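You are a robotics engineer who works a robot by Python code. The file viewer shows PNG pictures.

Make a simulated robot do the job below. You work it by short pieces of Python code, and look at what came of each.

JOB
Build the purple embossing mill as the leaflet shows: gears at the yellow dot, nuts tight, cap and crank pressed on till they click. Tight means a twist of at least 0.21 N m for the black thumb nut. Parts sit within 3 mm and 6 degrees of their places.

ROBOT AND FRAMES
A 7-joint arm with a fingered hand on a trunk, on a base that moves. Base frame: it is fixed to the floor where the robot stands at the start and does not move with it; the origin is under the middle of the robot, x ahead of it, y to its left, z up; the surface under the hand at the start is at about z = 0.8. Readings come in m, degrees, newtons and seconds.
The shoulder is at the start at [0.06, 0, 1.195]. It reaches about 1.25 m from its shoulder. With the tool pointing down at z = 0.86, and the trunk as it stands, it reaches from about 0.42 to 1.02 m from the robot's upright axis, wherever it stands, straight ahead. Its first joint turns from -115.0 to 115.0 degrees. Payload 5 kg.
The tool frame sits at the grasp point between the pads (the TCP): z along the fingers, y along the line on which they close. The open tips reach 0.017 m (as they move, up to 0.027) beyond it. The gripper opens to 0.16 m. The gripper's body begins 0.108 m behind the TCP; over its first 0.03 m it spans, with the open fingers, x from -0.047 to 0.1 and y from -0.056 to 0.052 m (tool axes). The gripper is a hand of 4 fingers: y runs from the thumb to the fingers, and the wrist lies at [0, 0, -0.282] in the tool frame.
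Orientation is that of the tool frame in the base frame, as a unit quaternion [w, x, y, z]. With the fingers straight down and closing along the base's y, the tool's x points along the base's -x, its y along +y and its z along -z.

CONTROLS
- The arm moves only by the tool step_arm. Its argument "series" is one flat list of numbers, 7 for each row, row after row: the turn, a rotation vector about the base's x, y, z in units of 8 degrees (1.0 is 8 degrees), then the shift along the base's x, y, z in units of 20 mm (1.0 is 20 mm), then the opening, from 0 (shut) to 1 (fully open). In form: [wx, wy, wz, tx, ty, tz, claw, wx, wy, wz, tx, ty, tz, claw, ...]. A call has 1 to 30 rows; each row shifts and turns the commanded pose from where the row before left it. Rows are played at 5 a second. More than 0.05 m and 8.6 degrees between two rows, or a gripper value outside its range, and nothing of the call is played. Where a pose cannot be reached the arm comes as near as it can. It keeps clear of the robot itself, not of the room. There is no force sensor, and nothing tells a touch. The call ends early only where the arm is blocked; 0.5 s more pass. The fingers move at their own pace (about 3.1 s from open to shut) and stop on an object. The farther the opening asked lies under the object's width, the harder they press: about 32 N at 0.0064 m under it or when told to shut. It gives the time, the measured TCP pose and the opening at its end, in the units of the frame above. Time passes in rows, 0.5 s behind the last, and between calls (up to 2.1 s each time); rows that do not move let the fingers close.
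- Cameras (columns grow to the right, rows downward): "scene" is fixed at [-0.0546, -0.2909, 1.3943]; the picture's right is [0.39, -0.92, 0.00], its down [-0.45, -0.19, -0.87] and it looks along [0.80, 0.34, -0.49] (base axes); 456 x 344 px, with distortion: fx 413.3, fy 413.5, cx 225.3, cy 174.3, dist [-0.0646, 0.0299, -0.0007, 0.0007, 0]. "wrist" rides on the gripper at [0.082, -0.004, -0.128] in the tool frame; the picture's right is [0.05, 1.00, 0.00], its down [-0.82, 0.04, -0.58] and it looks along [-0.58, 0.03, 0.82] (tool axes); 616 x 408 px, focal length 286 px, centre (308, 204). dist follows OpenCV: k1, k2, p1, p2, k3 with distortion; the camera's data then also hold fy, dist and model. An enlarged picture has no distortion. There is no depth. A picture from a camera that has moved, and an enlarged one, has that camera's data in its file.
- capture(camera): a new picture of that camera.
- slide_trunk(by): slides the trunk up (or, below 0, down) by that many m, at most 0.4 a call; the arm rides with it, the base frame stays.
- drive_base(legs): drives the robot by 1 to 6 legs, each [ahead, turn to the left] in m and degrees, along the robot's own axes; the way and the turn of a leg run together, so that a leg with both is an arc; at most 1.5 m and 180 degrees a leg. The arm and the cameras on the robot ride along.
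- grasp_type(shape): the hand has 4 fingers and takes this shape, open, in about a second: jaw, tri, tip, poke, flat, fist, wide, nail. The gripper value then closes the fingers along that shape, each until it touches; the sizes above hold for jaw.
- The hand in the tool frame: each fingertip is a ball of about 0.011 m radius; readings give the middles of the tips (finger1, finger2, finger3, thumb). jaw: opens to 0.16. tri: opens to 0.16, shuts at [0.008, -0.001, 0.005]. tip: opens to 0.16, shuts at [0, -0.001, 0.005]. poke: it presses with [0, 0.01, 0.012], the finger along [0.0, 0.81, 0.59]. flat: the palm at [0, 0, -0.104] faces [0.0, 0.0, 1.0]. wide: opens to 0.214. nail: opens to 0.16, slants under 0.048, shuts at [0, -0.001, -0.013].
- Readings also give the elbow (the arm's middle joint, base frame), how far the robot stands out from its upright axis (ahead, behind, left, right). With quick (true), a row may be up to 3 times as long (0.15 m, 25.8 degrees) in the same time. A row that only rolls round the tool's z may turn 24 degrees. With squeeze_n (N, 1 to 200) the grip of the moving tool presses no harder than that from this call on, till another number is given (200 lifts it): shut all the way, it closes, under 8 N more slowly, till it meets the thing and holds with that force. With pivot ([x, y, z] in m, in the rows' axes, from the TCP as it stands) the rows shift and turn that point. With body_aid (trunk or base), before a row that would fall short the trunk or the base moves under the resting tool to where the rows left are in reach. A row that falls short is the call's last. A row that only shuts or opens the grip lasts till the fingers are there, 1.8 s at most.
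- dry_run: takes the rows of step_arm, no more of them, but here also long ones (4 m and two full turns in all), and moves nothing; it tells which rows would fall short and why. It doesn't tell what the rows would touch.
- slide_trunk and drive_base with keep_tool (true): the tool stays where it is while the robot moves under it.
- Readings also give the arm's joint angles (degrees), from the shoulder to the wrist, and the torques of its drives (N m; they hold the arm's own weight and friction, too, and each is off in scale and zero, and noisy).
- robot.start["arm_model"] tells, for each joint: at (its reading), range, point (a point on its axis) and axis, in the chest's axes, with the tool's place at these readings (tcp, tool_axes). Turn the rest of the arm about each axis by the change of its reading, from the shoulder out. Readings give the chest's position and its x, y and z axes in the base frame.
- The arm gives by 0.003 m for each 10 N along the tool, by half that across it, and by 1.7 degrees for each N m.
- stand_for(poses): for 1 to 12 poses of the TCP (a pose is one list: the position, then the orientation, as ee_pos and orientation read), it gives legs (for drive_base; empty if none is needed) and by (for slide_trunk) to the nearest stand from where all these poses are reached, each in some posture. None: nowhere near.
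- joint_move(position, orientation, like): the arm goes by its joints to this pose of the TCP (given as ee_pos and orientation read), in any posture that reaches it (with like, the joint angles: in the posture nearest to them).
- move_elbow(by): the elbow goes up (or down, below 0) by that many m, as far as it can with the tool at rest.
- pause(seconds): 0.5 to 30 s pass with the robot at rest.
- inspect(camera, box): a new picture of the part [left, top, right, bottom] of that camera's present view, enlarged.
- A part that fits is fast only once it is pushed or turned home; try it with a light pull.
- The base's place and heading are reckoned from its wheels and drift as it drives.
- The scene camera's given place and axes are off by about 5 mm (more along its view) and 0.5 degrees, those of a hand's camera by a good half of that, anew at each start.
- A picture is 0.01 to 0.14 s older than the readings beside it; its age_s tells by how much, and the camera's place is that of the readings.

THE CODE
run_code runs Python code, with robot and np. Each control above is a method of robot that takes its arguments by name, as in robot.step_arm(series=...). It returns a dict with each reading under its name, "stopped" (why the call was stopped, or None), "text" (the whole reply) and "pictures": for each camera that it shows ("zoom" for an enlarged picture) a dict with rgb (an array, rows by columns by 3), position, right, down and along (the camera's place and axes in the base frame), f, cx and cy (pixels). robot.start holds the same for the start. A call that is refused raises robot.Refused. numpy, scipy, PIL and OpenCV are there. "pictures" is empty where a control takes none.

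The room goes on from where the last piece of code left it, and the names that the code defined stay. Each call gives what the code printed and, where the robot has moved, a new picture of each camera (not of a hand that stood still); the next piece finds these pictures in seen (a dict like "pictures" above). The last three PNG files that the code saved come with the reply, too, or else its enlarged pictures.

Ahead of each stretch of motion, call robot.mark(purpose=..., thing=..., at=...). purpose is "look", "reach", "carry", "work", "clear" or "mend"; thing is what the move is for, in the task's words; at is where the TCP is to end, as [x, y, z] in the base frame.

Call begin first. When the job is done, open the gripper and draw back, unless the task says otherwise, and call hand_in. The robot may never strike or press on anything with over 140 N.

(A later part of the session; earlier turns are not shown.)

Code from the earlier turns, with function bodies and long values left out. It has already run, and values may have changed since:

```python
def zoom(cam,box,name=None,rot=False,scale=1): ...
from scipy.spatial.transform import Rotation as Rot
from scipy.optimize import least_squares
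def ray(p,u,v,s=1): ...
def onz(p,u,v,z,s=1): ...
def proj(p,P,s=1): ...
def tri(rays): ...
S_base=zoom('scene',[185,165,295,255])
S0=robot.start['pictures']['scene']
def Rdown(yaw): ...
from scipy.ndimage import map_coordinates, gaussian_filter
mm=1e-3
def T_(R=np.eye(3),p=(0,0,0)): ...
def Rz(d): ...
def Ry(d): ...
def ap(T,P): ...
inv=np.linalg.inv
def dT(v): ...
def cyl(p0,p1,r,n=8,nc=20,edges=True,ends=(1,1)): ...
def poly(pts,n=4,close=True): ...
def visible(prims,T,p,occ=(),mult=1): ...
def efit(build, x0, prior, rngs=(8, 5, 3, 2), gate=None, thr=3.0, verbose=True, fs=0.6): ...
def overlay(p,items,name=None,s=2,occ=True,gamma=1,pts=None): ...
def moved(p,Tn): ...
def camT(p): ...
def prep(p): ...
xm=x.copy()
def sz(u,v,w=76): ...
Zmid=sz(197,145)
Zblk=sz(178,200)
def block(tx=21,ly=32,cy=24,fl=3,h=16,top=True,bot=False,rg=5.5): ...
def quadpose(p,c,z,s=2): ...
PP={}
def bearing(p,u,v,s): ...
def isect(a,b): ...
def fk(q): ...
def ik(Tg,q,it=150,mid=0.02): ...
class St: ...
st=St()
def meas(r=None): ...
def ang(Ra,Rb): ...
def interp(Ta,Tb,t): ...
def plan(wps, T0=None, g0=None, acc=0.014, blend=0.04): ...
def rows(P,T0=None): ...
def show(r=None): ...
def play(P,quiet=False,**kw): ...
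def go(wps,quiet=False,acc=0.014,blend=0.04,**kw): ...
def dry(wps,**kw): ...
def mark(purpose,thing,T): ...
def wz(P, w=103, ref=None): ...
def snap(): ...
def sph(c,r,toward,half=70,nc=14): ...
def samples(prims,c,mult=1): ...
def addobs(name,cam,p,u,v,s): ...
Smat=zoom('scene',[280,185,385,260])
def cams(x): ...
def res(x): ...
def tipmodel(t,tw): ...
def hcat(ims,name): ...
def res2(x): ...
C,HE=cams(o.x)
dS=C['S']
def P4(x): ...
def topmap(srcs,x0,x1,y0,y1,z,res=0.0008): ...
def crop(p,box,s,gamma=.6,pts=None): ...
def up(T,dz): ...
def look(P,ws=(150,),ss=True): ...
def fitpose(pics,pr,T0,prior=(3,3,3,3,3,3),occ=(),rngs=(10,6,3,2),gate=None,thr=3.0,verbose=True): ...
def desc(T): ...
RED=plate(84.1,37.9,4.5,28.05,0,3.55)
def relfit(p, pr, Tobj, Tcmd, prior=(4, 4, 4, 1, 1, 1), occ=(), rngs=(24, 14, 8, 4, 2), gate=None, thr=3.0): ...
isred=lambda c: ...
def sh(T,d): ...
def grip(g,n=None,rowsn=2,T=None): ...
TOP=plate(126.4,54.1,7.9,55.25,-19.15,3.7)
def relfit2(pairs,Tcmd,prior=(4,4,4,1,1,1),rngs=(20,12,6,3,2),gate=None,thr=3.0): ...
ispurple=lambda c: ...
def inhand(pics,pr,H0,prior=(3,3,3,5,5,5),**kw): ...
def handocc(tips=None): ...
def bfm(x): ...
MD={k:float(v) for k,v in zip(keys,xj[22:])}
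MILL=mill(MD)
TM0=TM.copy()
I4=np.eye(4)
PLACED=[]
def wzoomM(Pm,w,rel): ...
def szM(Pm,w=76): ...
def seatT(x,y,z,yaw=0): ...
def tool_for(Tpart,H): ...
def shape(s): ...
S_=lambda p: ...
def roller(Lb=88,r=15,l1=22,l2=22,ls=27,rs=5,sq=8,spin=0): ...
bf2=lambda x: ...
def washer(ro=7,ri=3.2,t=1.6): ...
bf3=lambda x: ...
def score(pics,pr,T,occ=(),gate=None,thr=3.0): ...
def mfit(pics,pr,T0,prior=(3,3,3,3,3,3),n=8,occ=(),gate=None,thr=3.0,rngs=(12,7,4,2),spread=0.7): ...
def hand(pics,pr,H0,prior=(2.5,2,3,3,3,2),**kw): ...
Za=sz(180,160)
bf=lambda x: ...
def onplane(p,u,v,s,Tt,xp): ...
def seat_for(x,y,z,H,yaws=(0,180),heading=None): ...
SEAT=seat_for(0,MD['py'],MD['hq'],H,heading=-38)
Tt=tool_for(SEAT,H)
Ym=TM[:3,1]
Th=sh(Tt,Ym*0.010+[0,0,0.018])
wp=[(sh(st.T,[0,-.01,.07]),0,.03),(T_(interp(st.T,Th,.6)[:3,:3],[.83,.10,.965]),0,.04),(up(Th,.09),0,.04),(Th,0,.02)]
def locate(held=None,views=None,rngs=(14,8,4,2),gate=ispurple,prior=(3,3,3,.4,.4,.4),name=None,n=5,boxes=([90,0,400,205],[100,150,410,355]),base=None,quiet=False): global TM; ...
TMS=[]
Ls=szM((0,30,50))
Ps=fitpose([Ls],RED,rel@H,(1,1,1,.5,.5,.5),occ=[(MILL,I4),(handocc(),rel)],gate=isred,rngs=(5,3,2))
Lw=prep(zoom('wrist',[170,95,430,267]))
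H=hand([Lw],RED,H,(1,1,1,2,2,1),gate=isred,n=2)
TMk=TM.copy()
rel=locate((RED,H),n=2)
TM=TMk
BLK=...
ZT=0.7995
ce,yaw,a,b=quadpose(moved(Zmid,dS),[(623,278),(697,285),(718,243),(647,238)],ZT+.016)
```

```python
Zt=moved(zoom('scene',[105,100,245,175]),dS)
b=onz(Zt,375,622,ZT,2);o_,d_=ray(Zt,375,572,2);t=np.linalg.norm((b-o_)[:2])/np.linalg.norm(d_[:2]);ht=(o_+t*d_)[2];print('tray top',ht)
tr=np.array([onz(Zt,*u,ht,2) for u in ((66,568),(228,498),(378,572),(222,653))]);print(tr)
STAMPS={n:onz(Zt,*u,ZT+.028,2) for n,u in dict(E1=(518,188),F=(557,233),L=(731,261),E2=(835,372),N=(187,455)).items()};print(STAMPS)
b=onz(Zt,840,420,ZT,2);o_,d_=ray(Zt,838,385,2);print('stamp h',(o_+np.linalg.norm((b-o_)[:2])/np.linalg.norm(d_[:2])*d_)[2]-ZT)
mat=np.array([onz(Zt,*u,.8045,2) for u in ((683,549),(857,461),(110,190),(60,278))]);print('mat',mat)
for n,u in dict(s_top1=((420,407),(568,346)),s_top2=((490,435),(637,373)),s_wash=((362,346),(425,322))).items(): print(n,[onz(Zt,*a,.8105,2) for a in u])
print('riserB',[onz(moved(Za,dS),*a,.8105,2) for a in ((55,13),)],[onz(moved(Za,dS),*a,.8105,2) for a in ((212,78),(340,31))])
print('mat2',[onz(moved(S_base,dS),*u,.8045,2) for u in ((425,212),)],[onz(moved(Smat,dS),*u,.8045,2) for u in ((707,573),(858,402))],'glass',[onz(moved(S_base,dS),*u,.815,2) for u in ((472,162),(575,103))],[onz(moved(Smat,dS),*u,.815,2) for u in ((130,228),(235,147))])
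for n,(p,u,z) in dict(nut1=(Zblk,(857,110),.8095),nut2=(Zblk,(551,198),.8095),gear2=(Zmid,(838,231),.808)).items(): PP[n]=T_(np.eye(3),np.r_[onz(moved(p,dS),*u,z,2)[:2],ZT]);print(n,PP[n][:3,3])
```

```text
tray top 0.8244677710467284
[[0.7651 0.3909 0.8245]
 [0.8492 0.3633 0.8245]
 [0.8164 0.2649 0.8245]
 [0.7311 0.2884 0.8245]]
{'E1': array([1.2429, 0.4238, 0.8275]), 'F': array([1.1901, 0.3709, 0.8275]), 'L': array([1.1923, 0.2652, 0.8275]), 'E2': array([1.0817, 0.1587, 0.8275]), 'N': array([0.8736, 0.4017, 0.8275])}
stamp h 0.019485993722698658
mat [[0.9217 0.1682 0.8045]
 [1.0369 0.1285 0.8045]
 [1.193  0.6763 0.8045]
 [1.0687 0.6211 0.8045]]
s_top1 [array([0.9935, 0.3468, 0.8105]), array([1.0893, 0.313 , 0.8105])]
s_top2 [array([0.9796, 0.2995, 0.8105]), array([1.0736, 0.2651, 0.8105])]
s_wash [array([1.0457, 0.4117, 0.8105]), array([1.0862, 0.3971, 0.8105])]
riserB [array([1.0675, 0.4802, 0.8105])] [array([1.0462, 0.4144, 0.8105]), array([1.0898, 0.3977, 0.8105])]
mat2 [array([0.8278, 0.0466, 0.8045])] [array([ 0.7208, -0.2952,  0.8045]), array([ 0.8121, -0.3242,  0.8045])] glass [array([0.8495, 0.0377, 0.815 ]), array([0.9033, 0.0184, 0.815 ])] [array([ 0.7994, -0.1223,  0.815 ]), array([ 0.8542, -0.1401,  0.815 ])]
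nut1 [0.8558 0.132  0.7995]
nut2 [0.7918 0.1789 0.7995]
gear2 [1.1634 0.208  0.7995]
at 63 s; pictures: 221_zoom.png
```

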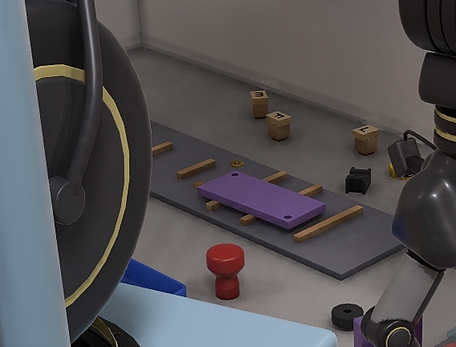

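```python
def two(kn,dip,L1,L2,sg):
    d=dip-kn;D=min(np.linalg.norm(d),L1+L2-.01);a=(L1*L1-L2*L2+D*D)/(2*D);h=np.sqrt(max(L1*L1-a*a,0));u=d/np.linalg.norm(d);n=np.array([u[1],-u[0]])*sg
    return kn+a*u+h*n
def handsph(shape,g,spare='out'):
    S=[];kn=np.array([33,-112.])
    def chain(x,pts,rs,tag):
        for (a,b),r in zip(zip(pts[:-1],pts[1:]),rs):
            for t in np.linspace(0,1,7): p=a+t*(b-a);S.append((x,p[0],p[1],r,tag))
    def fing(x,g,nail,tag):
        if nail: b=np.array([g/2+10.5,-12.3]);d=b+[22,-11]
        else:
            b=np.array([g/2+11,6.]);ph=np.radians(54-64*(b[0]-.7)/89.3);d=b+26.5*np.array([np.sin(ph),-np.cos(ph)])
        chain(x,[b,d,two(kn,d,66,40.5,1),kn],[11,12.5,13],tag)
    nail=shape=='nail';fing(0,g,nail,1)
    if nail: b=np.array([g/2+13,-13.3]);d=b+[24.7,-8]
    else:
        b=np.array([g/2+13,4.]);ph=np.radians(27-43*(b[0]-8)/84);d=b+25*np.array([np.sin(ph),-np.cos(ph)])
    m=np.array([-1,1]);chain(0,[b*m,d*m,two(kn,d,66,40.5,1)*m,kn*m],[13,14,15],2)
    for x in (30,-30):
        if shape=='jaw': fing(x,g,False,3)
        else:
            for w in dict(out=[0],both=[0,.5,1],inn=[1])[spare]:
                A=np.array([(123,-13),(104,-31),(76,-61)])*(1-w)+np.array([(94,5),(87,-20),(72,-58)])*w;chain(x,list(A)+[kn],[11,12.5,13],3)
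    for x in (-27,0,27):
        for y in (-35,0,32):
            for z in (-126,-150): S.append((x,y,z,22,4))
    S+=[(84,0,-128,20,5),(60,0,-135,12,5)]+[(0,0,z,45,6) for z in range(-190,-340,-30)]
    return np.array(S,float)
WORLD={}
def wbox(n,T,sx,sy,h): WORLD[n]=('b',T,np.array([sx/2,sy/2,h/2])*mm)
def wcyl(n,p,r,h): WORLD[n]=('c',T_(np.eye(3),p),np.array([r,h/2])*mm)
def wbar(n,a,b,w,z0,h):
    a=np.array(a[:2]);b=np.array(b[:2]);d=b-a;wbox(n,T_(Rz(np.degrees(np.arctan2(d[1],d[0]))),[*(a+b)/2,z0]),np.linalg.norm(d)*1000,w,h)
wbox('table',T_(Rz(-18),[1.0,0,ZT-.04]),900,3000,40)
c=np.array([.9793,.1484]);wbar('mat',c,c+.58*np.array([.309,.951]),122,ZT,5)
wbar('mat2',(.874,.031),(.7665,-.3097),97,ZT,5);wbar('glass',(.8764,.028),(.8268,-.1312),58,ZT,16)
for i in range(4): wbar('tray%d'%i,tr[i],tr[(i+1)%4],4,ZT,25)
for n,p in STAMPS.items(): wbox('st'+n,T_(Rz(-18),[p[0],p[1],ZT]),22,22,28)
wcyl('stampR',[.859,.2517,ZT+.018],17.5,24);wcyl('stampR0',[.859,.2517,ZT],11,20)
wbar('stickA',(.9624,.2346),(1.0472,.2062),8,.8045,6.3);wbar('stick1',(.991,.3477),(1.092,.312),8,.8045,6.3);wbar('stick2',(.977,.3004),(1.076,.264),8,.8045,6.3);wbar('stickW',(1.043,.414),(1.091,.3965),8,.8045,6.3);wbar('stickB',(1.064,.483),(1.105,.468),8,.8045,6.3)
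wbox('top',PP['top'],126.4,54.1,8)
for k in ('green1','green2','white1','white2','black1','black2'): wbox(k,PP[k],21,32.2,31.2 if 'white' in k else 16)
wcyl('nut1',PP['nut1'][:3,3],14,10);wcyl('nut2',PP['nut2'][:3,3],14,10);wcyl('gear2',PP['gear2'][:3,3],17,9)
for k in ('grey','yellow'): wbox(k,T_(Rz(-108.4),PP[k][:3,3]-[0,0,.015]),87,30,30);wbox(k+'shaft',T_(Rz(-108.4),PP[k][:3,3]-[0,0,.005])@T_(p=[.011,0,0]),153,10,10)
def wleaf(n,a,b,top):
    a=np.array(a);b=np.array(b);ex=(b-a)/np.linalg.norm(b-a);ez=np.array(top)-a;ez-=ex*(ez@ex);h=np.linalg.norm(ez);ez/=h
    wbox(n,T_(np.stack([ex,np.cross(ez,ex),ez],1),(a+b)/2),np.linalg.norm(b-a)*1000,6,h*1000)
wleaf('leaflet',[.987,.0926,ZT],[.852,-.313,ZT],[1.141,.041,1.066]);wleaf('mailer',[.893,.479,ZT],[.58,.775,ZT],[.984,.575,1.068])
wbar('leafbase',(1.07,.065),(.935,-.341),170,ZT,4)
wbox('wall',T_(Rz(-18.5),[1.30,.203,.7]),100,3000,900);wbox('wallL',T_(Rz(-18.5),[1.236,.802,.7]),2000,100,900)
wbox('printer',T_(Rz(-40),[.70,.52,ZT]),125,125,85)
wbox('chest',T_(np.eye(3),[.23,.046,.90]),365,240,185)
def millworld():
    g=type('o',(),MD);wbox('base',TM0@seatT(0,0,-11),g.L,g.W,11)
    for sx in (1,-1):
        for sy in (1,-1):
            wbox('col%d%d'%(sx,sy),TM0@seatT(sx*g.cx,sy*g.cy,0),14,14,g.H);wcyl('post%d%d'%(sx,sy),ap(TM0,np.array([sx*g.px,sy*g.py,0])*mm),7,42)
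        wbox('sill%d'%sx,TM0@seatT(sx*g.cx,0,0),14,26,16);wcyl('stud%d'%sx,ap(TM0,np.array([sx*g.cx,-sx*g.cy,g.H])*mm),3,18);wbox('red%d'%sx,TM0@seatT(0,sx*g.py,42),84,38,4.5)
millworld()
def sdist(w,P):
    k,T,h=w;q=ap(inv(T),P)
    if k=='b': q[:,2]-=h[2];d=np.abs(q)-h
    else: d=np.stack([np.hypot(q[:,0],q[:,1])-h[0],np.abs(q[:,2]-h[1])-h[1]],1)
    return np.linalg.norm(np.maximum(d,0),axis=1)+np.minimum(d.max(1),0)
TAG={1:'finger',2:'thumb',3:'spare',4:'palm',5:'camera',6:'wrist'}
def clear(T,shape,g,spare='out',skip=(),lim=6,pr=True):
    S=handsph(shape,g,spare);P=ap(T,S[:,:3]*mm);out=[]
    for n,w in WORLD.items():
        if n in skip: continue
        d=sdist(w,P)*1000-S[:,3];i=d.argmin()
        if d[i]<lim: out.append((round(float(d[i]),1),n,TAG[S[i,4]]))
    out.sort()
    if pr: print('  ',out)
    return out
def hd(T,ax=0): return float(np.degrees(np.arctan2(T[1,ax],T[0,ax])))
def blockgrip(T,flip,oy,z=17.7,long=False):
    return T_(Rdown(hd(T)+(180 if flip else 0)+(90 if long else 0)),ap(T,np.array([0,oy,z])*mm))
for k in ('black2','black1'):
    for flip in (0,1):
        for oy in (5.5,-5.5):
            for s in ('tip','jaw'):
                T=blockgrip(PP[k],flip,oy);print(k,round(hd(T,1)),oy,s,end='');clear(T,s,29,'both',skip=(k,'table'))
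for flip in (0,1):
    T=blockgrip(PP['black1'],flip,0,long=True);print('long',round(hd(T,1)),end='');clear(T,'tip',40,'out',skip=('black1','table'))
```

```text
black2 -77 5.5 tip   [(4.4, 'stE2', 'spare')]
black2 -77 5.5 jaw   [(-8.1, 'gear2', 'spare')]
black2 -77 -5.5 tip   [(-4.8, 'stE2', 'spare'), (5.5, 'mat', 'thumb')]
black2 -77 -5.5 jaw   [(-1.1, 'gear2', 'spare'), (5.5, 'mat', 'thumb'), (6.0, 'stE2', 'spare')]
black2 103 5.5 tip   [(-9.7, 'stick1', 'spare'), (-3.4, 'mat', 'spare'), (-3.3, 'top', 'spare')]
black2 103 5.5 jaw   [(-5.0, 'stick2', 'spare'), (-4.3, 'mat', 'spare')]
black2 103 -5.5 tip   [(-9.4, 'stick1', 'spare'), (-9.3, 'top', 'spare'), (-3.4, 'mat', 'spare')]
black2 103 -5.5 jaw   [(-4.4, 'mat', 'spare'), (-3.7, 'stick2', 'spare')]
black1 -96 5.5 tip   [(-10.6, 'white1', 'finger'), (-4.5, 'green1', 'spare')]
black1 -96 5.5 jaw   [(-10.6, 'white1', 'finger'), (2.2, 'nut2', 'spare')]
black1 -96 -5.5 tip   [(-12.0, 'white1', 'finger'), (-3.6, 'green1', 'spare'), (5.6, 'green2', 'spare')]
black1 -96 -5.5 jaw   [(-12.0, 'white1', 'finger')]
black1 84 5.5 tip   [(-7.1, 'white1', 'thumb'), (2.9, 'tray3', 'spare'), (3.7, 'tray2', 'finger')]
black1 84 5.5 jaw   [(-7.1, 'white1', 'thumb'), (-0.1, 'tray2', 'spare')]
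black1 84 -5.5 tip   [(-8.4, 'white1', 'thumb'), (5.2, 'tray2', 'finger')]
black1 84 -5.5 jaw   [(-8.4, 'white1', 'thumb'), (1.2, 'tray2', 'spare')]
long -6   [(-19.3, 'stampR', 'spare'), (-0.3, 'stampR0', 'spare')]
long 174   [(4.4, 'white2', 'spare')]
at 63 s; pictures: none, as the robot has not moved
```

```python
PLACED.append(('redB',RED,SEAT))
def pathclear(wps,shp,skip=(),spare='out',lim=8,T0=None,g0=None,**kw):
    P=plan(wps,T0=T0,g0=g0,**kw);worst={};prev=(st.T if T0 is None else T0,st.g if g0 is None else g0)
    for T,g in P:
        for t in (.33,.67,1):
            for d,n,tag in clear(interp(prev[0],T,t),shp,max((prev[1]+t*(g-prev[1]))*1000,0),spare,skip,lim,False): worst[(n,tag)]=min(worst.get((n,tag),99),d)
        prev=(T,g)
    print('path clearance',sorted((d,k) for k,d in worst.items()));return worst
Tg=blockgrip(PP['black2'],0,5.5);Tpre=up(Tg,.04)
mark('clear','red plate',up(st.T,.11))
grip(0.044,rowsn=1)
wp=[(up(st.T,.065),0.046,.025),(T_(Rdown(-42),st.T[:3,3]+[0.03,0.04,.115]),0.07,.04)];pathclear(wp,'nail',skip=('red1',));go(wp)
mark('reach','black block',Tg)
shape('tip');print(st.r['fingertips'])
wp=[(T_(Rdown(-62),[.92,.20,.975]),0.10,.04),(up(Tpre,.06),0.04,.035),(Tpre,0.030,.015)]
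w=pathclear(wp,'tip',blend=.06);dry(wp)
if min(w.values(),default=9)>2: go(wp,blend=.06);print(st.r['fingertips'])
```

```text
t 64.7 stop None pos [0.7339, -0.0229, 0.8569] err mm [0.8 1.  2.5] deg [ 0.2  -0.07  0.26] grip 0.0467 
 q [4.9, 34.7, -3.7, 134.0, 4.8, 12.6, 24.8] tq [1.04, -34.26, -2.0, -5.71, 0.08, -0.36, 0.25]
 tips [-0.0001, 0.0332, -0.0119] [0.0, -0.0346, -0.0136]
path clearance [(7.2, ('red-1', 'thumb'))]
t 66.6 stop None pos [0.7625, 0.0165, 0.9702] err mm [-0.6  0.4  0.8] deg [-0.05  0.1   0.41] grip 0.0851 
 q [-2.7, 21.7, -7.0, 131.3, 5.2, 27.3, 33.0] tq [1.58, -29.02, -2.09, -9.04, 0.18, -0.5, 0.17]
[[0.0294, 0.123, -0.0126], [-0.0003, 0.0888, 0.0069], [-0.0301, 0.125, -0.0143], [0.0003, -0.0902, 0.0044]]
path clearance []
17 rows: every row is in reach
fingertips at the last pose, as now bent (base frame): [[1.171, 0.124, 0.871], [1.134, 0.151, 0.851], [1.113, 0.109, 0.873], [1.095, 0.325, 0.853]]
t 71.4 stop None pos [1.115, 0.2396, 0.8588] err mm [0.7 2.  1.7] deg [-0.03  0.23  0.21] grip 0.0311 
 q [-20.0, 62.1, -12.4, 67.1, 13.9, 52.3, 82.5] tq [0.53, -56.2, -4.3, -13.42, 0.07, -0.45, 0.1]
[[0.0299, 0.1214, -0.0103], [-0.0005, 0.0225, 0.0053], [-0.0297, 0.1182, -0.0093], [-0.0003, -0.0287, 0.0035]]
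at 71 s; pictures: scene, wrist
```

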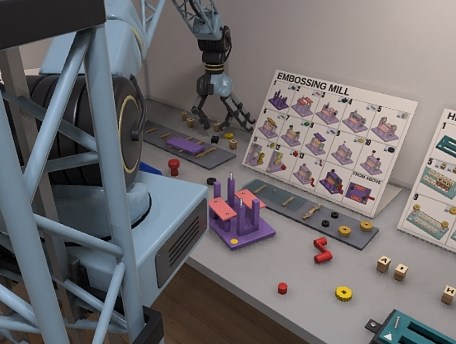

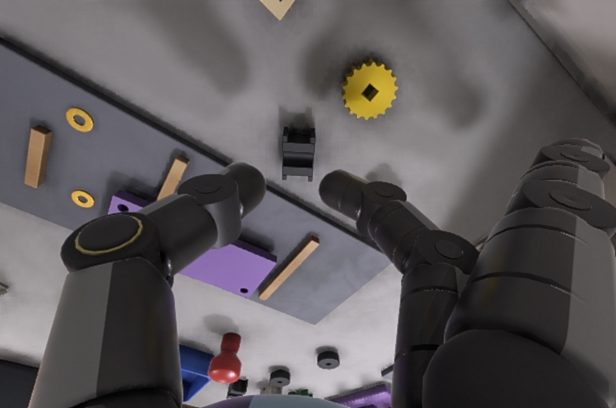

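```python
W5=dict(C=st.T.copy(),gear=prep(zoom('wrist',[318,55,421,123])),wash=prep(zoom('wrist',[0,85,200,217])))
def findpart(pr,T0,w=130,scene=True,prior=(2,2,2,.2,.2,2),gate=None,n=5,name='a.png',occ=(),gamma=.55,thr=2.5,rngs=(14,8,4,2),zc=8):
    # pose of a part in the commanded frame, from the wrist camera (and the scene camera, whose offset is left free)
    snap();Tc=st.T@HE;c=ap(T0,[0,0,zc*mm]);pw=moved(wz(c,w,moved(st.w,Tc)),Tc);oc=list(occ)+[(handocc(),st.T)]
    T=mfit([pw],pr,T0,prior,n=n,occ=oc,gate=gate,thr=thr,rngs=rngs)
    if name: overlay(pw,[(pr,T)],name,s=1.1,gamma=gamma)
    st.pw=pw;return T
Tb=findpart(BLK['black'],PP['black2']);print(desc(PP['black2']))
```

```text
score 0.30 p [1108.25  235.97  797.2 ] rpy [ -0.06   0.12 -77.62]
p [1108.86  236.34  799.43] rpy [ -0.16  -0.01 -77.36]
at 71 s; pictures: a.png
```

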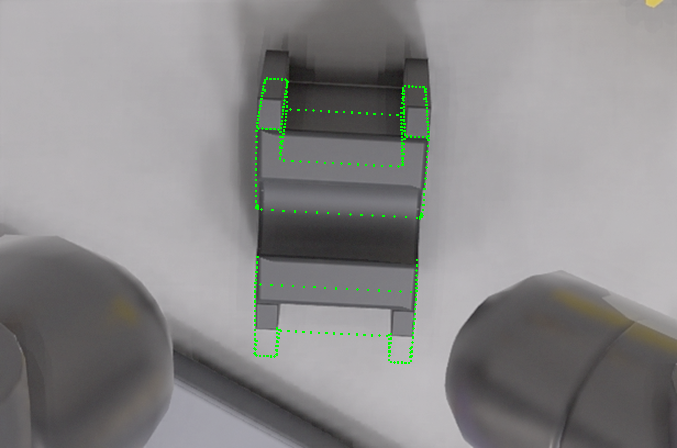

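```python
def coarse(p,pr,T,occ=(),R=60,axes=None,step=1.5):
    # best image shift of the model's edges; turned into a shift along two given axes (default: across the view)
    if '_s' not in p: prep(p)
    if '_g' not in p:
        im=np.stack([gaussian_filter(p['_s'][...,i],1.0) for i in range(3)],-1);p['_g']=(np.gradient(im,axis=1),np.gradient(im,axis=0))
    gx,gy=p['_g'];h,w=gx.shape[:2]
    W,D,v=visible(pr,T,p,occ,mult=2);W=W[v];D=D[v];uv=proj(p,W);t=proj(p,W+D*1e-4)-uv;ln=np.linalg.norm(t,axis=1);t/=ln[:,None]+1e-12
    ok=(uv[:,0]>0)&(uv[:,0]<w)&(uv[:,1]>0)&(uv[:,1]<h);uv=uv[ok];t=t[ok];W=W[ok]
    s=np.arange(-R,R+.1,step);SX,SY=np.meshgrid(s,s);sc=np.zeros(SX.shape)
    for (u,v_),(tx,ty) in zip(uv,t):
        X=np.clip(np.round(u+SX-.5).astype(int),0,w-1);Y=np.clip(np.round(v_+SY-.5).astype(int),0,h-1)
        a=np.linalg.norm(-ty*gx[Y,X]+tx*gy[Y,X],axis=-1);b=np.linalg.norm(tx*gx[Y,X]+ty*gy[Y,X],axis=-1);sc+=np.minimum(np.maximum(a-b,0),4)**.7
    i=np.unravel_index(sc.argmax(),sc.shape);d=np.array([SX[i],SY[i]])
    c=W.mean(0);A=np.array([p['right'],p['down']]) if axes is None else np.array(axes,float)
    J=np.stack([(proj(p,c+a*1e-3)[0]-proj(p,c)[0]) for a in A],1);return sh(T,np.linalg.solve(J,d)@A*1e-3)
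def findpart(pr,T0,w=130,prior=(1,1,1.5,.2,.2,2),gate=None,n=4,name='a.png',occ=(),gamma=.55,thr=2.5,rngs=(8,5,3,2),zc=8,R=70):
    snap();Tc=st.T@HE;c=ap(T0,[0,0,zc*mm]);pw=moved(wz(c,w,moved(st.w,Tc)),Tc);oc=list(occ)+[(handocc(),st.T)]
    T=coarse(pw,pr,T0,oc,R,axes=[(1,0,0),(0,1,0)])
    T=mfit([pw],pr,T,prior,n=n,occ=oc,gate=gate,thr=thr,rngs=rngs)
    if name: overlay(pw,[(pr,T)],name,s=1.1,gamma=gamma)
    st.pw=pw;return T
Tb=findpart(BLK['black'],PP['black2'])
```

```text
score 0.65 p [1112.    236.78  796.87] rpy [ -0.08   0.13 -77.66]
at 71 s; pictures: a.png
```

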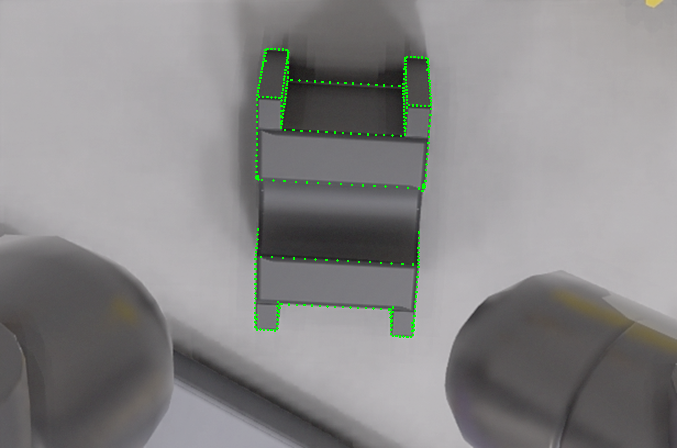

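```python
def gear(ro=17,rr=15,t=8.5,sq=7.6,N=18,ph=0):
    pr=[cyl((0,0,0),(0,0,t),rr,edges=False)]
    for z in (0,t):
        pts=[]
        for i in range(N):
            a=2*np.pi*i/N+np.radians(ph)
            for da,r in ((-.30,rr),(-.11,ro),(.11,ro),(.30,rr)): pts.append((r*np.cos(a+da*2*np.pi/N),r*np.sin(a+da*2*np.pi/N),z))
        pr+=poly(pts,n=1)
        pr+=poly([(sq/2*a,sq/2*b,z) for a,b in ((1,1),(1,-1),(-1,-1),(-1,1))],n=5)
    return pr
Sn=[sz(215,140),sz(178,140)];pw=st.pw;Wt=prep(zoom('wrist',[90,175,340,340]))
Tc=st.T
P=onz(moved(W5['gear'],Tc@HE),310,210,.807);print(P)
def bf(x):
    Tt=Tc@dT(x[:6]);blk=block(*x[10:15],True,False,x[15]);Tb_=P4(x[6:10]);oc=[(handocc(),Tt)]
    wa=washer(7.4,3.3,1.5);Tw2=P4([x[16],x[17],804.5,0]);Tw1=P4([x[18],x[19],804.5,0]);TT=P4([x[20],x[21],x[22],x[23]])
    return [(moved(Zmid,dS),blk,Tb_,()),(Sn[0],blk,Tb_,oc),(moved(pw,Tt@HE),blk,Tb_,oc),
      (Sn[1],wa,Tw2,()),(moved(W5['wash'],Tt@HE),wa,Tw2,()),(Sn[1],wa,Tw1,[(TOP,TT)]),(moved(W5['wash'],Tt@HE),wa,Tw1,()),
      (Sn[1],TOP,TT,()),(moved(Wt,Tt@HE),TOP,TT,oc)]
Tt0=PP['black2']@inv(T_(PP['black2'][:3,:3],Tb[:3,3]))@Tc;d0=inv(Tc)@Tt0
x0=np.r_[d0[:3,3]/mm,0,0,0,PP['black2'][:3,3]/mm,-77.5,20.8,32.1,24.1,2.9,16.1,5.3,1098.7,374.9,1035.4,383,PP['top'][:3,3]/mm,hd(PP['top'])]
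x,sd=efit(bf,x0,[3,3,3,.4,.4,.4,3,3,1,1]+[.5]*6+[2]*4+[2,2,1,1],rngs=(16,10,6,3,2),thr=2.5);print(x.round(2),sd.round(2))
B=bf(x);hcat([overlay(B[i][0],[B[i][1:3]],s=1,gamma=.55) for i in (2,4,8)],'a.png');xk=x
```

```text
[1.1643 0.2071 0.807 ]
n [115, 115, 98, 56, 16, 32, 18, 135, 31] med|r| 0.24 inl 0.90
[  -0.76   -0.66   -1.77   -0.01    0.23   -0.07 1111.03  237.18  798.47  -77.52   20.93   31.78   23.92    2.98   15.85    5.77 1100.39  375.65
 1035.99  383.5  1015.52  301.17  811.12 -106.25] [0.5  0.16 0.41 0.14 0.18 0.16 0.35 0.18 0.2  0.17 0.06 0.14 0.12 0.04 0.14 0.05 0.19 0.16 0.22 0.18 0.21 0.13 0.12 0.13]
at 71 s; pictures: a.png
```

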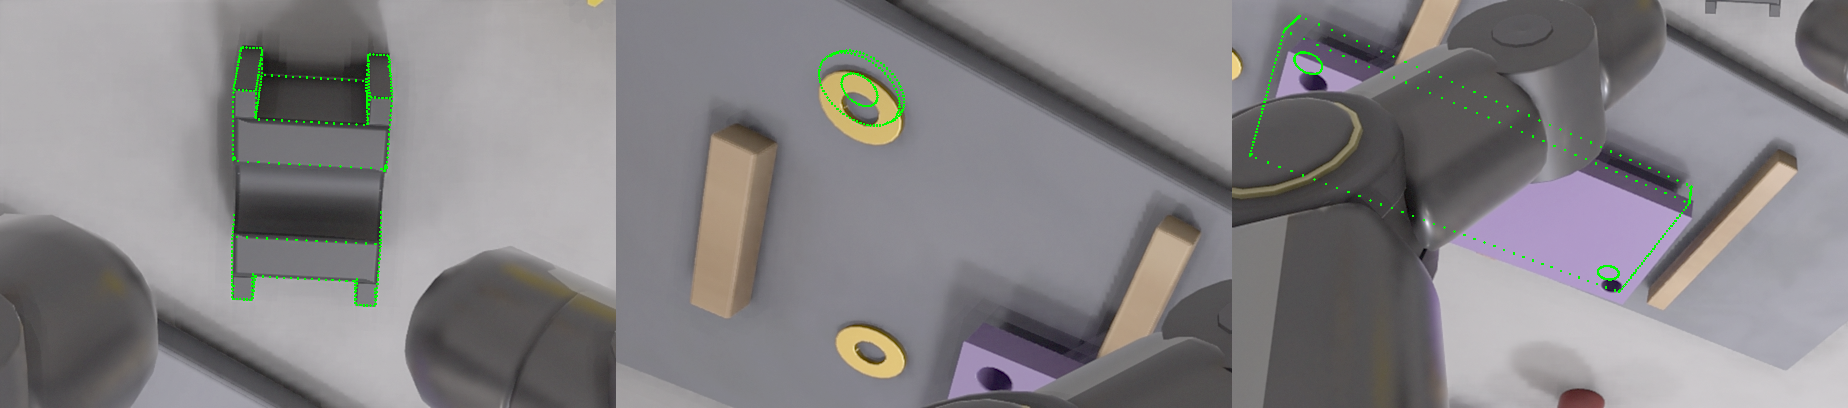

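```python
pts=[(np.r_[1.1004,.3757,.806],W5['wash'],(860-616,107)),(np.r_[1.036,.3835,.806],W5['wash'],(870-616,351)),(ap(PP['top'],[-.05525,.01915,.0079]),Wt,(1313-1232,81)),(ap(PP['top'],[.05525,-.01915,.0079]),Wt,(1611-1232,286))]
o=least_squares(lambda x:np.r_[np.concatenate([proj(moved(p,Tc@dT(x)@HE),P)[0]-uv for P,p,uv in pts]),x[:3]/4,x[3:]/.3],np.zeros(6));print(o.x,o.fun)
x0=xk.copy();x0[:6]=o.x;x0[6:9]=(Tc@dT(o.x)@inv(Tc)@Tb)[:3,3]/mm;print(x0[6:9])
x0[6:9]=PP['black2'][:3,3]/mm
x,sd=efit(bf,x0,[3,3,3,.4,.4,.4,3,3,2,1]+[.5]*6+[2]*4+[2,2,1,1],rngs=(8,5,3,2),thr=2.5);print(x.round(2),sd.round(2))
B=bf(x);hcat([overlay(B[i][0],[B[i][1:3]],s=1,gamma=.55) for i in (2,4,8)],'a.png');xk=x
```

```text
[ 2.2794 -1.6092  1.3035  0.0695 -0.1359 -0.2342] [ 0.354  -0.0086  0.1972  1.0326 -1.1092 -1.1754  0.4451 -0.0977  0.5698 -0.4023  0.3259  0.2318 -0.4529 -0.7808]
[1113.7222  238.878   795.572 ]
n [115, 116, 52, 56, 55, 32, 55, 136, 83] med|r| 0.32 inl 0.93
[   2.62   -0.95   -1.01   -0.36    0.1     0.02 1109.02  236.28  799.66  -77.62   20.98   31.44   23.91    2.84   15.56    5.62 1100.54  375.85
 1036.27  383.66 1014.    300.26  811.93 -106.33] [0.32 0.16 0.36 0.12 0.13 0.1  0.27 0.15 0.18 0.21 0.1  0.2  0.17 0.09 0.14 0.08 0.19 0.14 0.2  0.16 0.18 0.12 0.11 0.1 ]
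at 71 s; pictures: a.png
```

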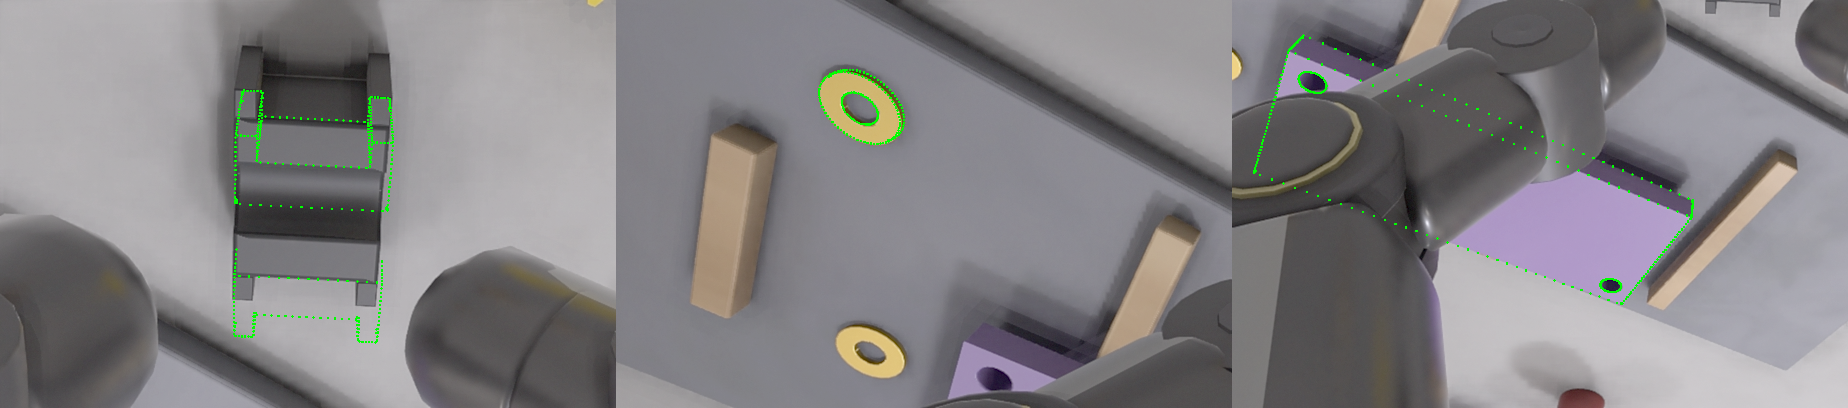

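```python
Tt=Tc@dT(xk[:6]);Tb2=Tt@inv(Tc)@Tb
o1=dS[:3,3];d1=PP['black2'][:3,3]+[0,0,.008]-o1;o2=(Tt@HE)[:3,3];d2=Tb2[:3,3]+[0,0,.008]-o2
P,e=tri([(o1,d1/np.linalg.norm(d1)),(o2,d2/np.linalg.norm(d2))]);print(P,e)
x0=xk.copy();x0[6:9]=P/mm-[0,0,8];x0[10:16]=[20.9,31.8,23.9,3,15.9,5.7]
x,sd=efit(bf,x0,[3,3,3,.4,.4,.4,3,3,2,1]+[.5]*6+[2]*4+[2,2,1,1],rngs=(8,5,3,2),thr=2.5);print(x.round(2),sd.round(2))
B=bf(x);hcat([overlay(B[i][0],[B[i][1:3]],s=1,gamma=.55) for i in (2,4,8)],'a.png');xk=x
print('block in commanded frame',desc(Tc@inv(Tc@dT(x[:6]))@P4(x[6:10])))
```

```text
[1.1139 0.2382 0.8049] [0.41, 0.41]
n [114, 115, 99, 56, 56, 30, 54, 134, 83] med|r| 0.26 inl 0.91
[   2.88   -1.64   -0.25   -0.39   -0.17   -0.15 1114.09  238.55  796.94  -77.55   20.91   31.92   23.9     2.96   15.85    5.79 1100.49  375.85
 1036.27  383.63 1014.11  300.43  811.86 -106.35] [0.31 0.13 0.33 0.11 0.12 0.09 0.25 0.14 0.17 0.14 0.06 0.13 0.1  0.04 0.13 0.05 0.19 0.14 0.2  0.15 0.18 0.12 0.11 0.1 ]
block in commanded frame p [1111.73  236.77  796.68] rpy [  0.17   0.39 -77.7 ]
at 71 s; pictures: a.png
```

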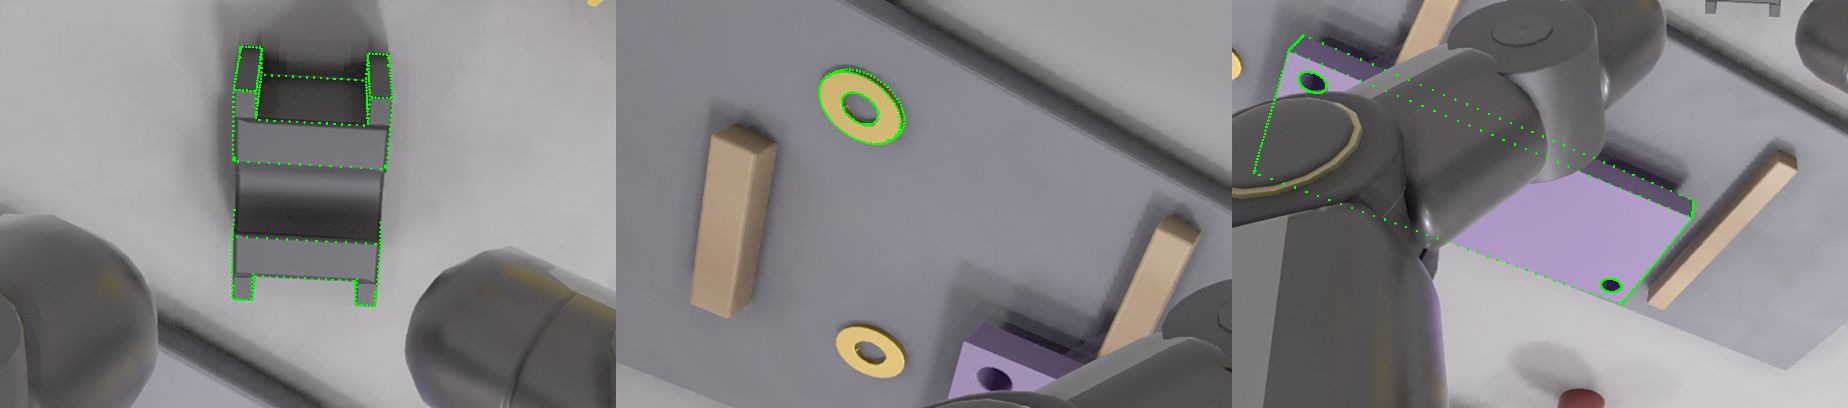

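```python
def reZ(T,z0,z1,h):
    o=dS[:3,3];c=T[:3,3]+[0,0,h];c=o+(c-o)*(c[2]+z1-z0-o[2])/(c[2]-o[2]);T=T.copy();T[:3,3]=c-[0,0,h];return T
for k in ('green1','green2','white1','white2','black1','nut1','nut2','gear2'): PP[k]=reZ(PP[k],ZT,.797,.008)
for n in list(WORLD):
    w=WORLD[n]
    if n in PP and n[:-1] in('green','white','black','nut','gear'): WORLD[n]=(w[0],PP[n],w[2])
    elif n.startswith(('st','tray')) and not n.startswith(('stick','stud','stampR')): WORLD[n]=(w[0],reZ(w[1],ZT,.797,.026),w[2])
ZT=0.797;wbox('table',T_(Rz(-18),[1.0,0,ZT-.04]),900,3000,40)
PP['wash2']=P4([*xk[16:18],804.5,0]);PP['wash1']=P4([*xk[18:20],804.5,0]);PP['top']=P4(xk[20:24]);wbox('top',PP['top'],126.4,54.1,8)
BD=(20.9,31.9,23.9,2.96)
BLK=dict(black=block(*BD,15.85,True,False,5.8),white=block(*BD,30.9,True,True,5.8),green=block(*BD,15.85,False,True,5.8))
Tb=Tc@inv(Tc@dT(xk[:6]))@P4(xk[6:10]);Tb=T_(Rz(hd(Tb)),Tb[:3,3])
def pinchT(Tb,flip,oy,hz,lean=0,yc=-2.0,long=False):
    # balls' line (tool z=+5) through the block point (0,oy,hz)
    R=Rdown(hd(Tb)+(180 if flip else 0)+(90 if long else 0))@Ry(lean)
    return T_(R,ap(Tb,np.array([0,oy,hz])*mm)-R@(np.array([0,yc,5])*mm))
Tg=pinchT(Tb,0,6.2,12.2,lean=9);clear(Tg,'tip',30,'out',skip=('black2',))
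go([(up(Tg,.012),0.030,.012),(Tg,0.030,.005)],blend=.004)
Tb2=findpart(BLK['black'],Tb,R=30);print('balls in block frame',ap(inv(Tb2)@st.T,[[0,.0225,.006],[0,-.0287,.004]])*1000,st.r['fingertips'])
```

```text
[(-0.1, 'table', 'thumb')]
t 73.3 stop None pos [1.1181, 0.2364, 0.8188] err mm [0.7 0.4 5. ] deg [0.61 0.18 0.18] grip 0.0303 
 q [-19.2, 61.0, -10.4, 76.1, 16.2, 35.3, 79.7] tq [2.59, -46.0, -5.11, -8.06, -0.44, -0.43, 0.08]
 score 0.66 p [1112.72  236.82  793.53] rpy [  0.14  -0.19 -77.61]
balls in block frame [[ 24.397    5.3716  14.2652]
 [-26.7964   5.1372  16.4153]] [[0.0307, 0.1253, -0.0158], [0.0, 0.0243, 0.0061], [-0.0291, 0.1157, -0.0063], [-0.0003, -0.0287, 0.0035]]
at 73 s; pictures: scene, wrist, a.png
```

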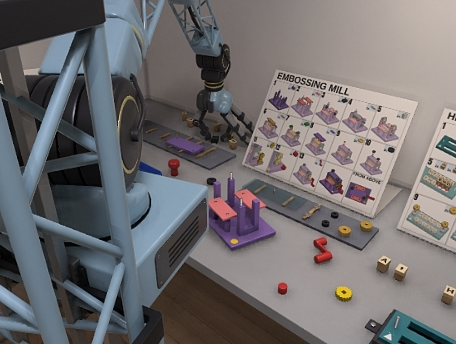

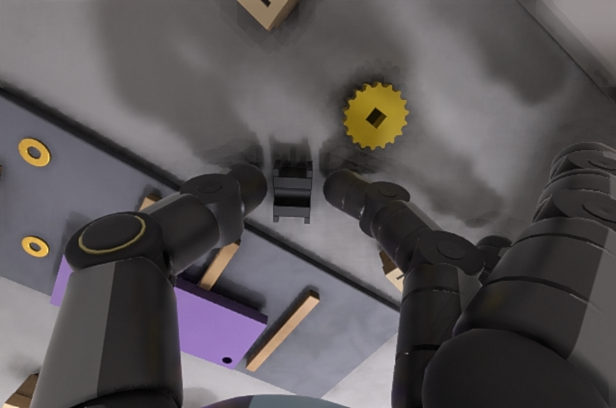

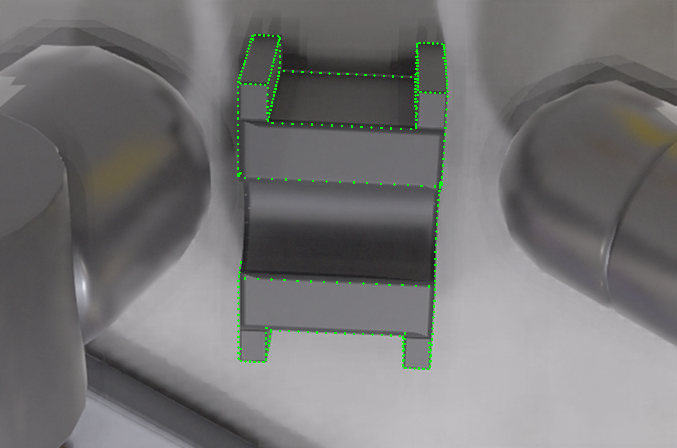

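```python
Ls=sz(215,132);Tbs=P4(xk[6:10]);Tts=Tbs@inv(Tb2)@st.T
tm=[sph((0,24,6),11,(0,-1,1),80),sph((0,-28.7,3.7),13,(0,1,1),80)]
im=overlay(Ls,[(BLK['black'],Tbs),(tm,Tts)],s=5,gamma=.55,occ=False);u=proj(Ls,Tbs[:3,3],5)[0];im.crop((int(u[0]-600),int(u[1]-520),int(u[0]+600),int(u[1]+200))).save('a.png')
```

```text
at 73 s; pictures: a.png
```

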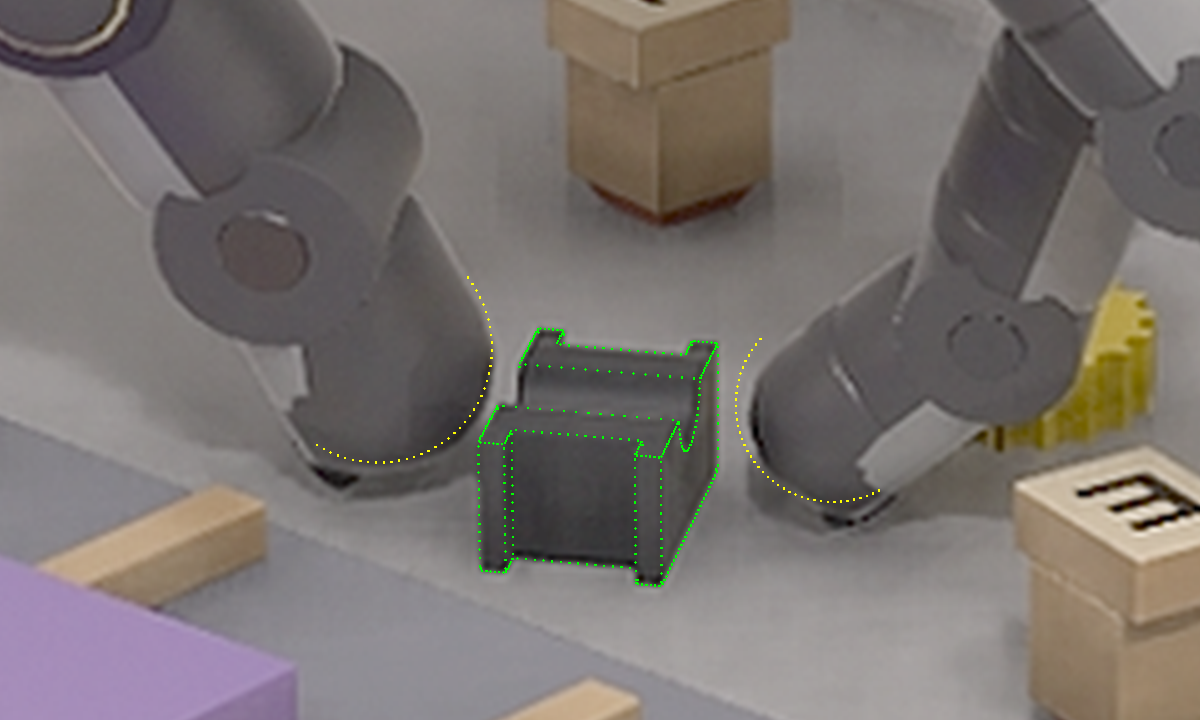

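```python
def nailT(Tb,flip,htop,ztop=-4.0,yc=-1.5,lean=0):
    R=Rdown(hd(Tb)+(180 if flip else 0))@Ry(lean)
    return T_(R,ap(Tb,np.array([0,0,htop])*mm)-R@(np.array([0,yc,ztop])*mm))
Tg=nailT(Tb,0,15.85);clear(Tg,'nail',20,'out',skip=('black2',));clear(up(Tg,.055),'tip',160,'out',lim=10)
mark('reach','black block',Tg)
go([(up(st.T,.025),0.030,.02),(up(Tg,.055),0.04,.02)],quiet=True)
shape('nail')
P=[(up(Tg,.055),0.020)]+plan([(up(Tg,.030),0.020,.004),(up(Tg,.014),0.020,.004)],T0=up(Tg,.055),g0=0.02)
play(P);print(st.r['fingertips'])
Tb2=findpart(BLK['black'],Tb,R=40)
```

```text
[]
   []
t 81.4 stop None pos [1.1131, 0.2348, 0.8224] err mm [ 1.1 -0.5 -0.1] deg [ 0.14 -0.22 -0.13] grip 0.0206 
 q [-19.7, 64.3, -12.2, 67.9, 14.7, 49.1, 82.2] tq [-0.45, -57.28, -4.94, -13.91, 0.12, -0.51, 0.23]
[[0.0303, 0.1228, -0.0136], [0.0002, 0.0195, -0.0125], [-0.0302, 0.1255, -0.0149], [-0.0002, -0.0229, -0.0143]]
 score 0.66 p [1112.28  239.19  799.06] rpy [ -0.13  -0.11 -77.44]
at 81 s; pictures: scene, wrist, a.png
```

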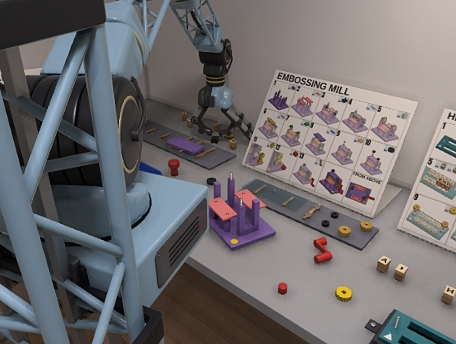

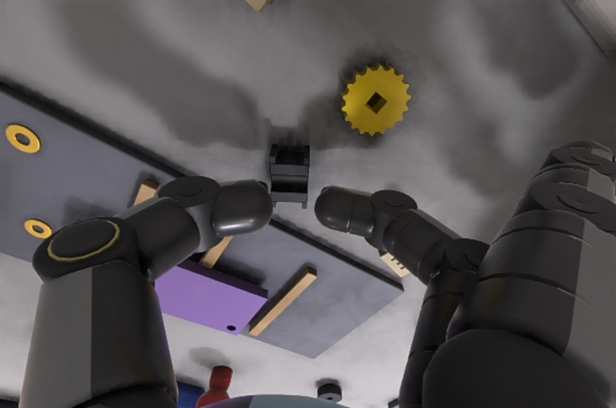

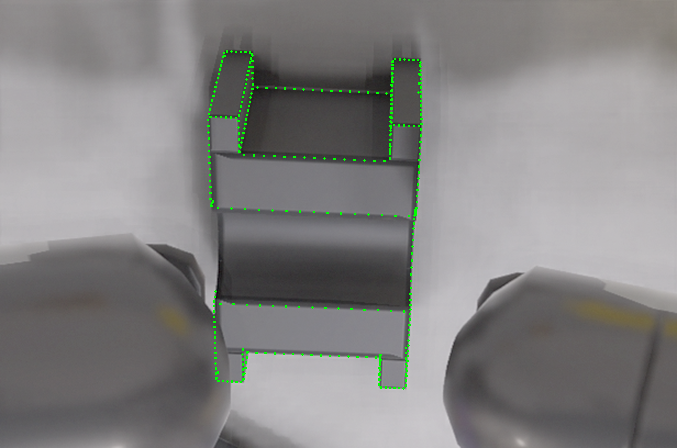

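```python
Tb=T_(Rz(hd(Tb2)),Tb2[:3,3]);Tg=nailT(Tb,0,15.85)
go([(up(Tg,.007),0.020,.004),(Tg,0.020,.004)],blend=.002)
Tb2=findpart(BLK['black'],Tb,R=25);Hh=inv(st.T)@Tb2;print('top centre in tool',ap(Hh,[0,0,.01585])*1000)
```

```text
t 82.7 stop None pos [1.1122, 0.238, 0.8114] err mm [-0.4  0.3  0.5] deg [-0.04  0.34 -0.04] grip 0.0206 
 q [-19.8, 65.5, -12.1, 66.8, 14.6, 49.4, 82.1] tq [1.43, -56.95, -5.04, -14.69, 0.08, -0.39, 0.16]
 score 0.57 p [1113.06  238.15  798.46] rpy [  0.13   0.   -77.76]
top centre in tool [ 0.494  -0.3138 -3.4062]
at 83 s; pictures: scene, wrist, a.png
```

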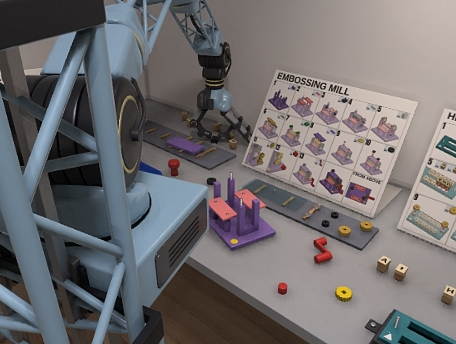

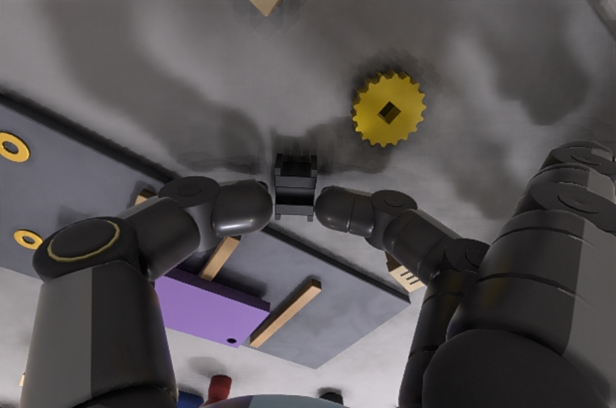

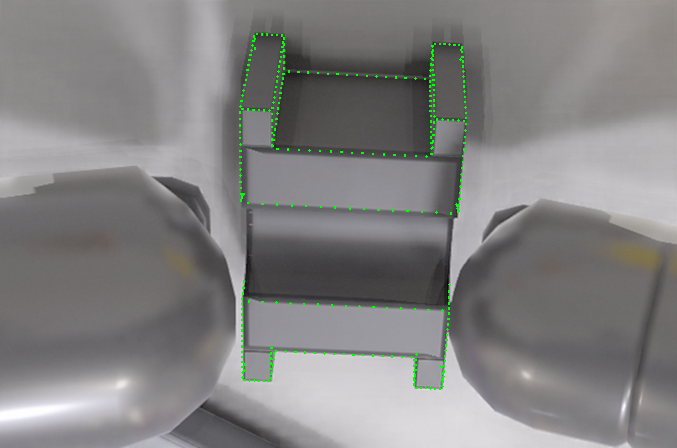

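```python
def pick(Tg,n=10,lift=0.03,g=0.0,v=.010,rowsn=1):
    P=([(Tg,st.g)] if np.abs(Tg-st.T).max()>1e-5 else [])+[(Tg,g)]*rowsn+plan([(up(Tg,lift),g,v)],T0=Tg,g0=g)
    r=play(P,squeeze_n=n);print(' tips',r['fingertips']);return r
def heldfit(pr,H0,w=130,prior=(1,1,1.5,2,4,2),gate=None,n=5,name='a.png',gamma=.55,thr=2.5,R=30,zc=8,rngs=(8,5,3,2)):
    snap();c=ap(H0,[0,0,zc*mm]);pw=moved(wz(c,w,moved(st.w,HE)),HE);oc=[(handocc(),I4)]
    T=coarse(pw,pr,H0,oc,R) if R else H0
    T=mfit([pw],pr,T,prior,n=n,occ=oc,gate=gate,thr=thr,rngs=rngs)
    if name: overlay(pw,[(pr,T)],name,s=1.1,gamma=gamma)
    st.ph=pw;return T
mark('carry','black block',ap(TM0,[.055,0,.03]))
pick(st.T@T_(p=[.0003,.0008,.0010]))
H=heldfit(BLK['black'],T_(Hh[:3,:3],Hh[:3,3]+[0,-.001,-.001]));print('top centre in tool',ap(H,[0,0,.01585])*1000)
```

```text
t 84.9 stop None pos [1.1134, 0.2376, 0.8409] err mm [0.3 0.6 1. ] deg [-0.03  0.23 -0.04] grip 0.0128 
 q [-19.9, 63.3, -12.5, 67.3, 14.3, 51.0, 82.2] tq [2.28, -55.37, -4.86, -13.75, 0.01, -0.32, 0.12]
 tips [[0.03, 0.1018, 0.0028], [-0.0001, 0.0157, -0.0124], [-0.0298, 0.0976, 0.004], [0.0006, -0.0196, -0.0136]]
 score 0.71 p [ 0.08 -0.93 12.2 ] rpy [-178.88    1.41   89.89]
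top centre in tool [-0.2335 -1.3187 -3.642 ]
at 85 s; pictures: scene, wrist, a.png
```

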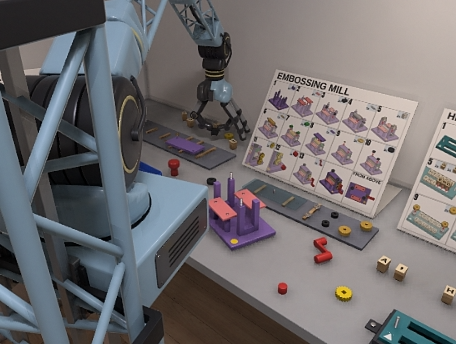

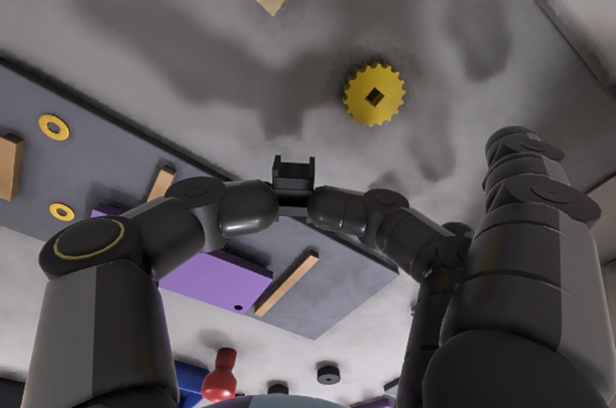

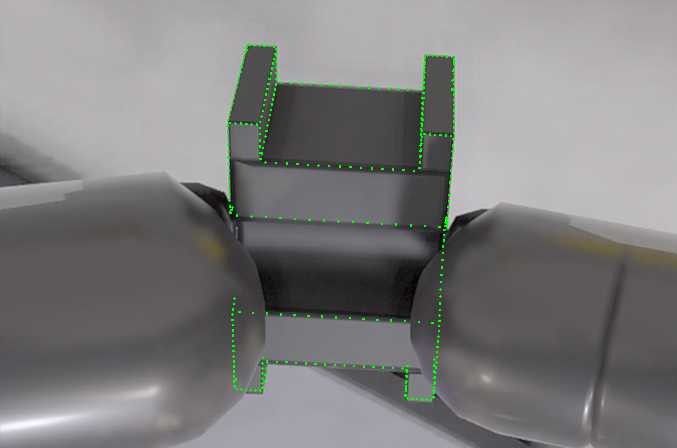

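```python
TM=TM0.copy();PR=BLK['black']
SEAT=seat_for(MD['cx'],0,MD['sill'],H,heading=-128);Tt=tool_for(SEAT,H);print(desc(Tt));clear(Tt,'nail',12,'both')
Th=tool_for(up(SEAT,.080),H)
wp=[(sh(st.T,[-.02,0,.07]),0,.03),(T_(Rdown(-95),[.88,.14,.975]),0,.046),(up(Th,.055),0,.046),(Th,0,.02)]
pathclear(wp,'nail',spare='both',blend=.06,skip=('black2',));dry(wp);go(wp,blend=.06)
H=heldfit(PR,H,R=0,n=3,name=None)
rel=locate((PR,H),boxes=([110,60,420,265],),rngs=(24,14,8,4,2),name='a.png');print('block',desc(rel@H),'TM',desc(TM))
```

```text
p [668.01 -45.42 838.24] rpy [-178.59    1.12  -37.68]
   [(2.7, 'col11', 'thumb'), (3.4, 'col1-1', 'thumb'), (5.0, 'red1', 'thumb')]
path clearance [(6.9, ('stE2', 'spare'))]
18 rows: every row is in reach
fingertips at the last pose, as now bent (base frame): [[0.63, -0.144, 0.914], [0.658, -0.058, 0.931], [0.586, -0.103, 0.913], [0.68, -0.03, 0.934]]
t 88.9 stop None pos [0.6674, -0.0449, 0.9186] err mm [-0.6  0.5  0.4] deg [-0.06  0.1   0.14] grip 0.0128 
 q [-3.2, 24.3, -19.6, 143.0, 33.9, 17.4, 79.6] tq [1.99, -27.36, -3.18, -6.01, 0.08, -0.39, 0.23]
 score 0.66 p [ 0.12 -0.84 12.05] rpy [-179.7     1.74   90.1 ]
 locate score 0.51 dev [-0.5   1.43  2.39] [ 0.    0.11 -0.36] sd [0.15 0.12 0.21]
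block p [56.72 -0.49 93.62] rpy [-0.71 -0.32  0.14] TM p [703.69   0.09 812.58] rpy [  -0.12   -0.01 -127.92]
at 89 s; pictures: scene, wrist, a.png
```

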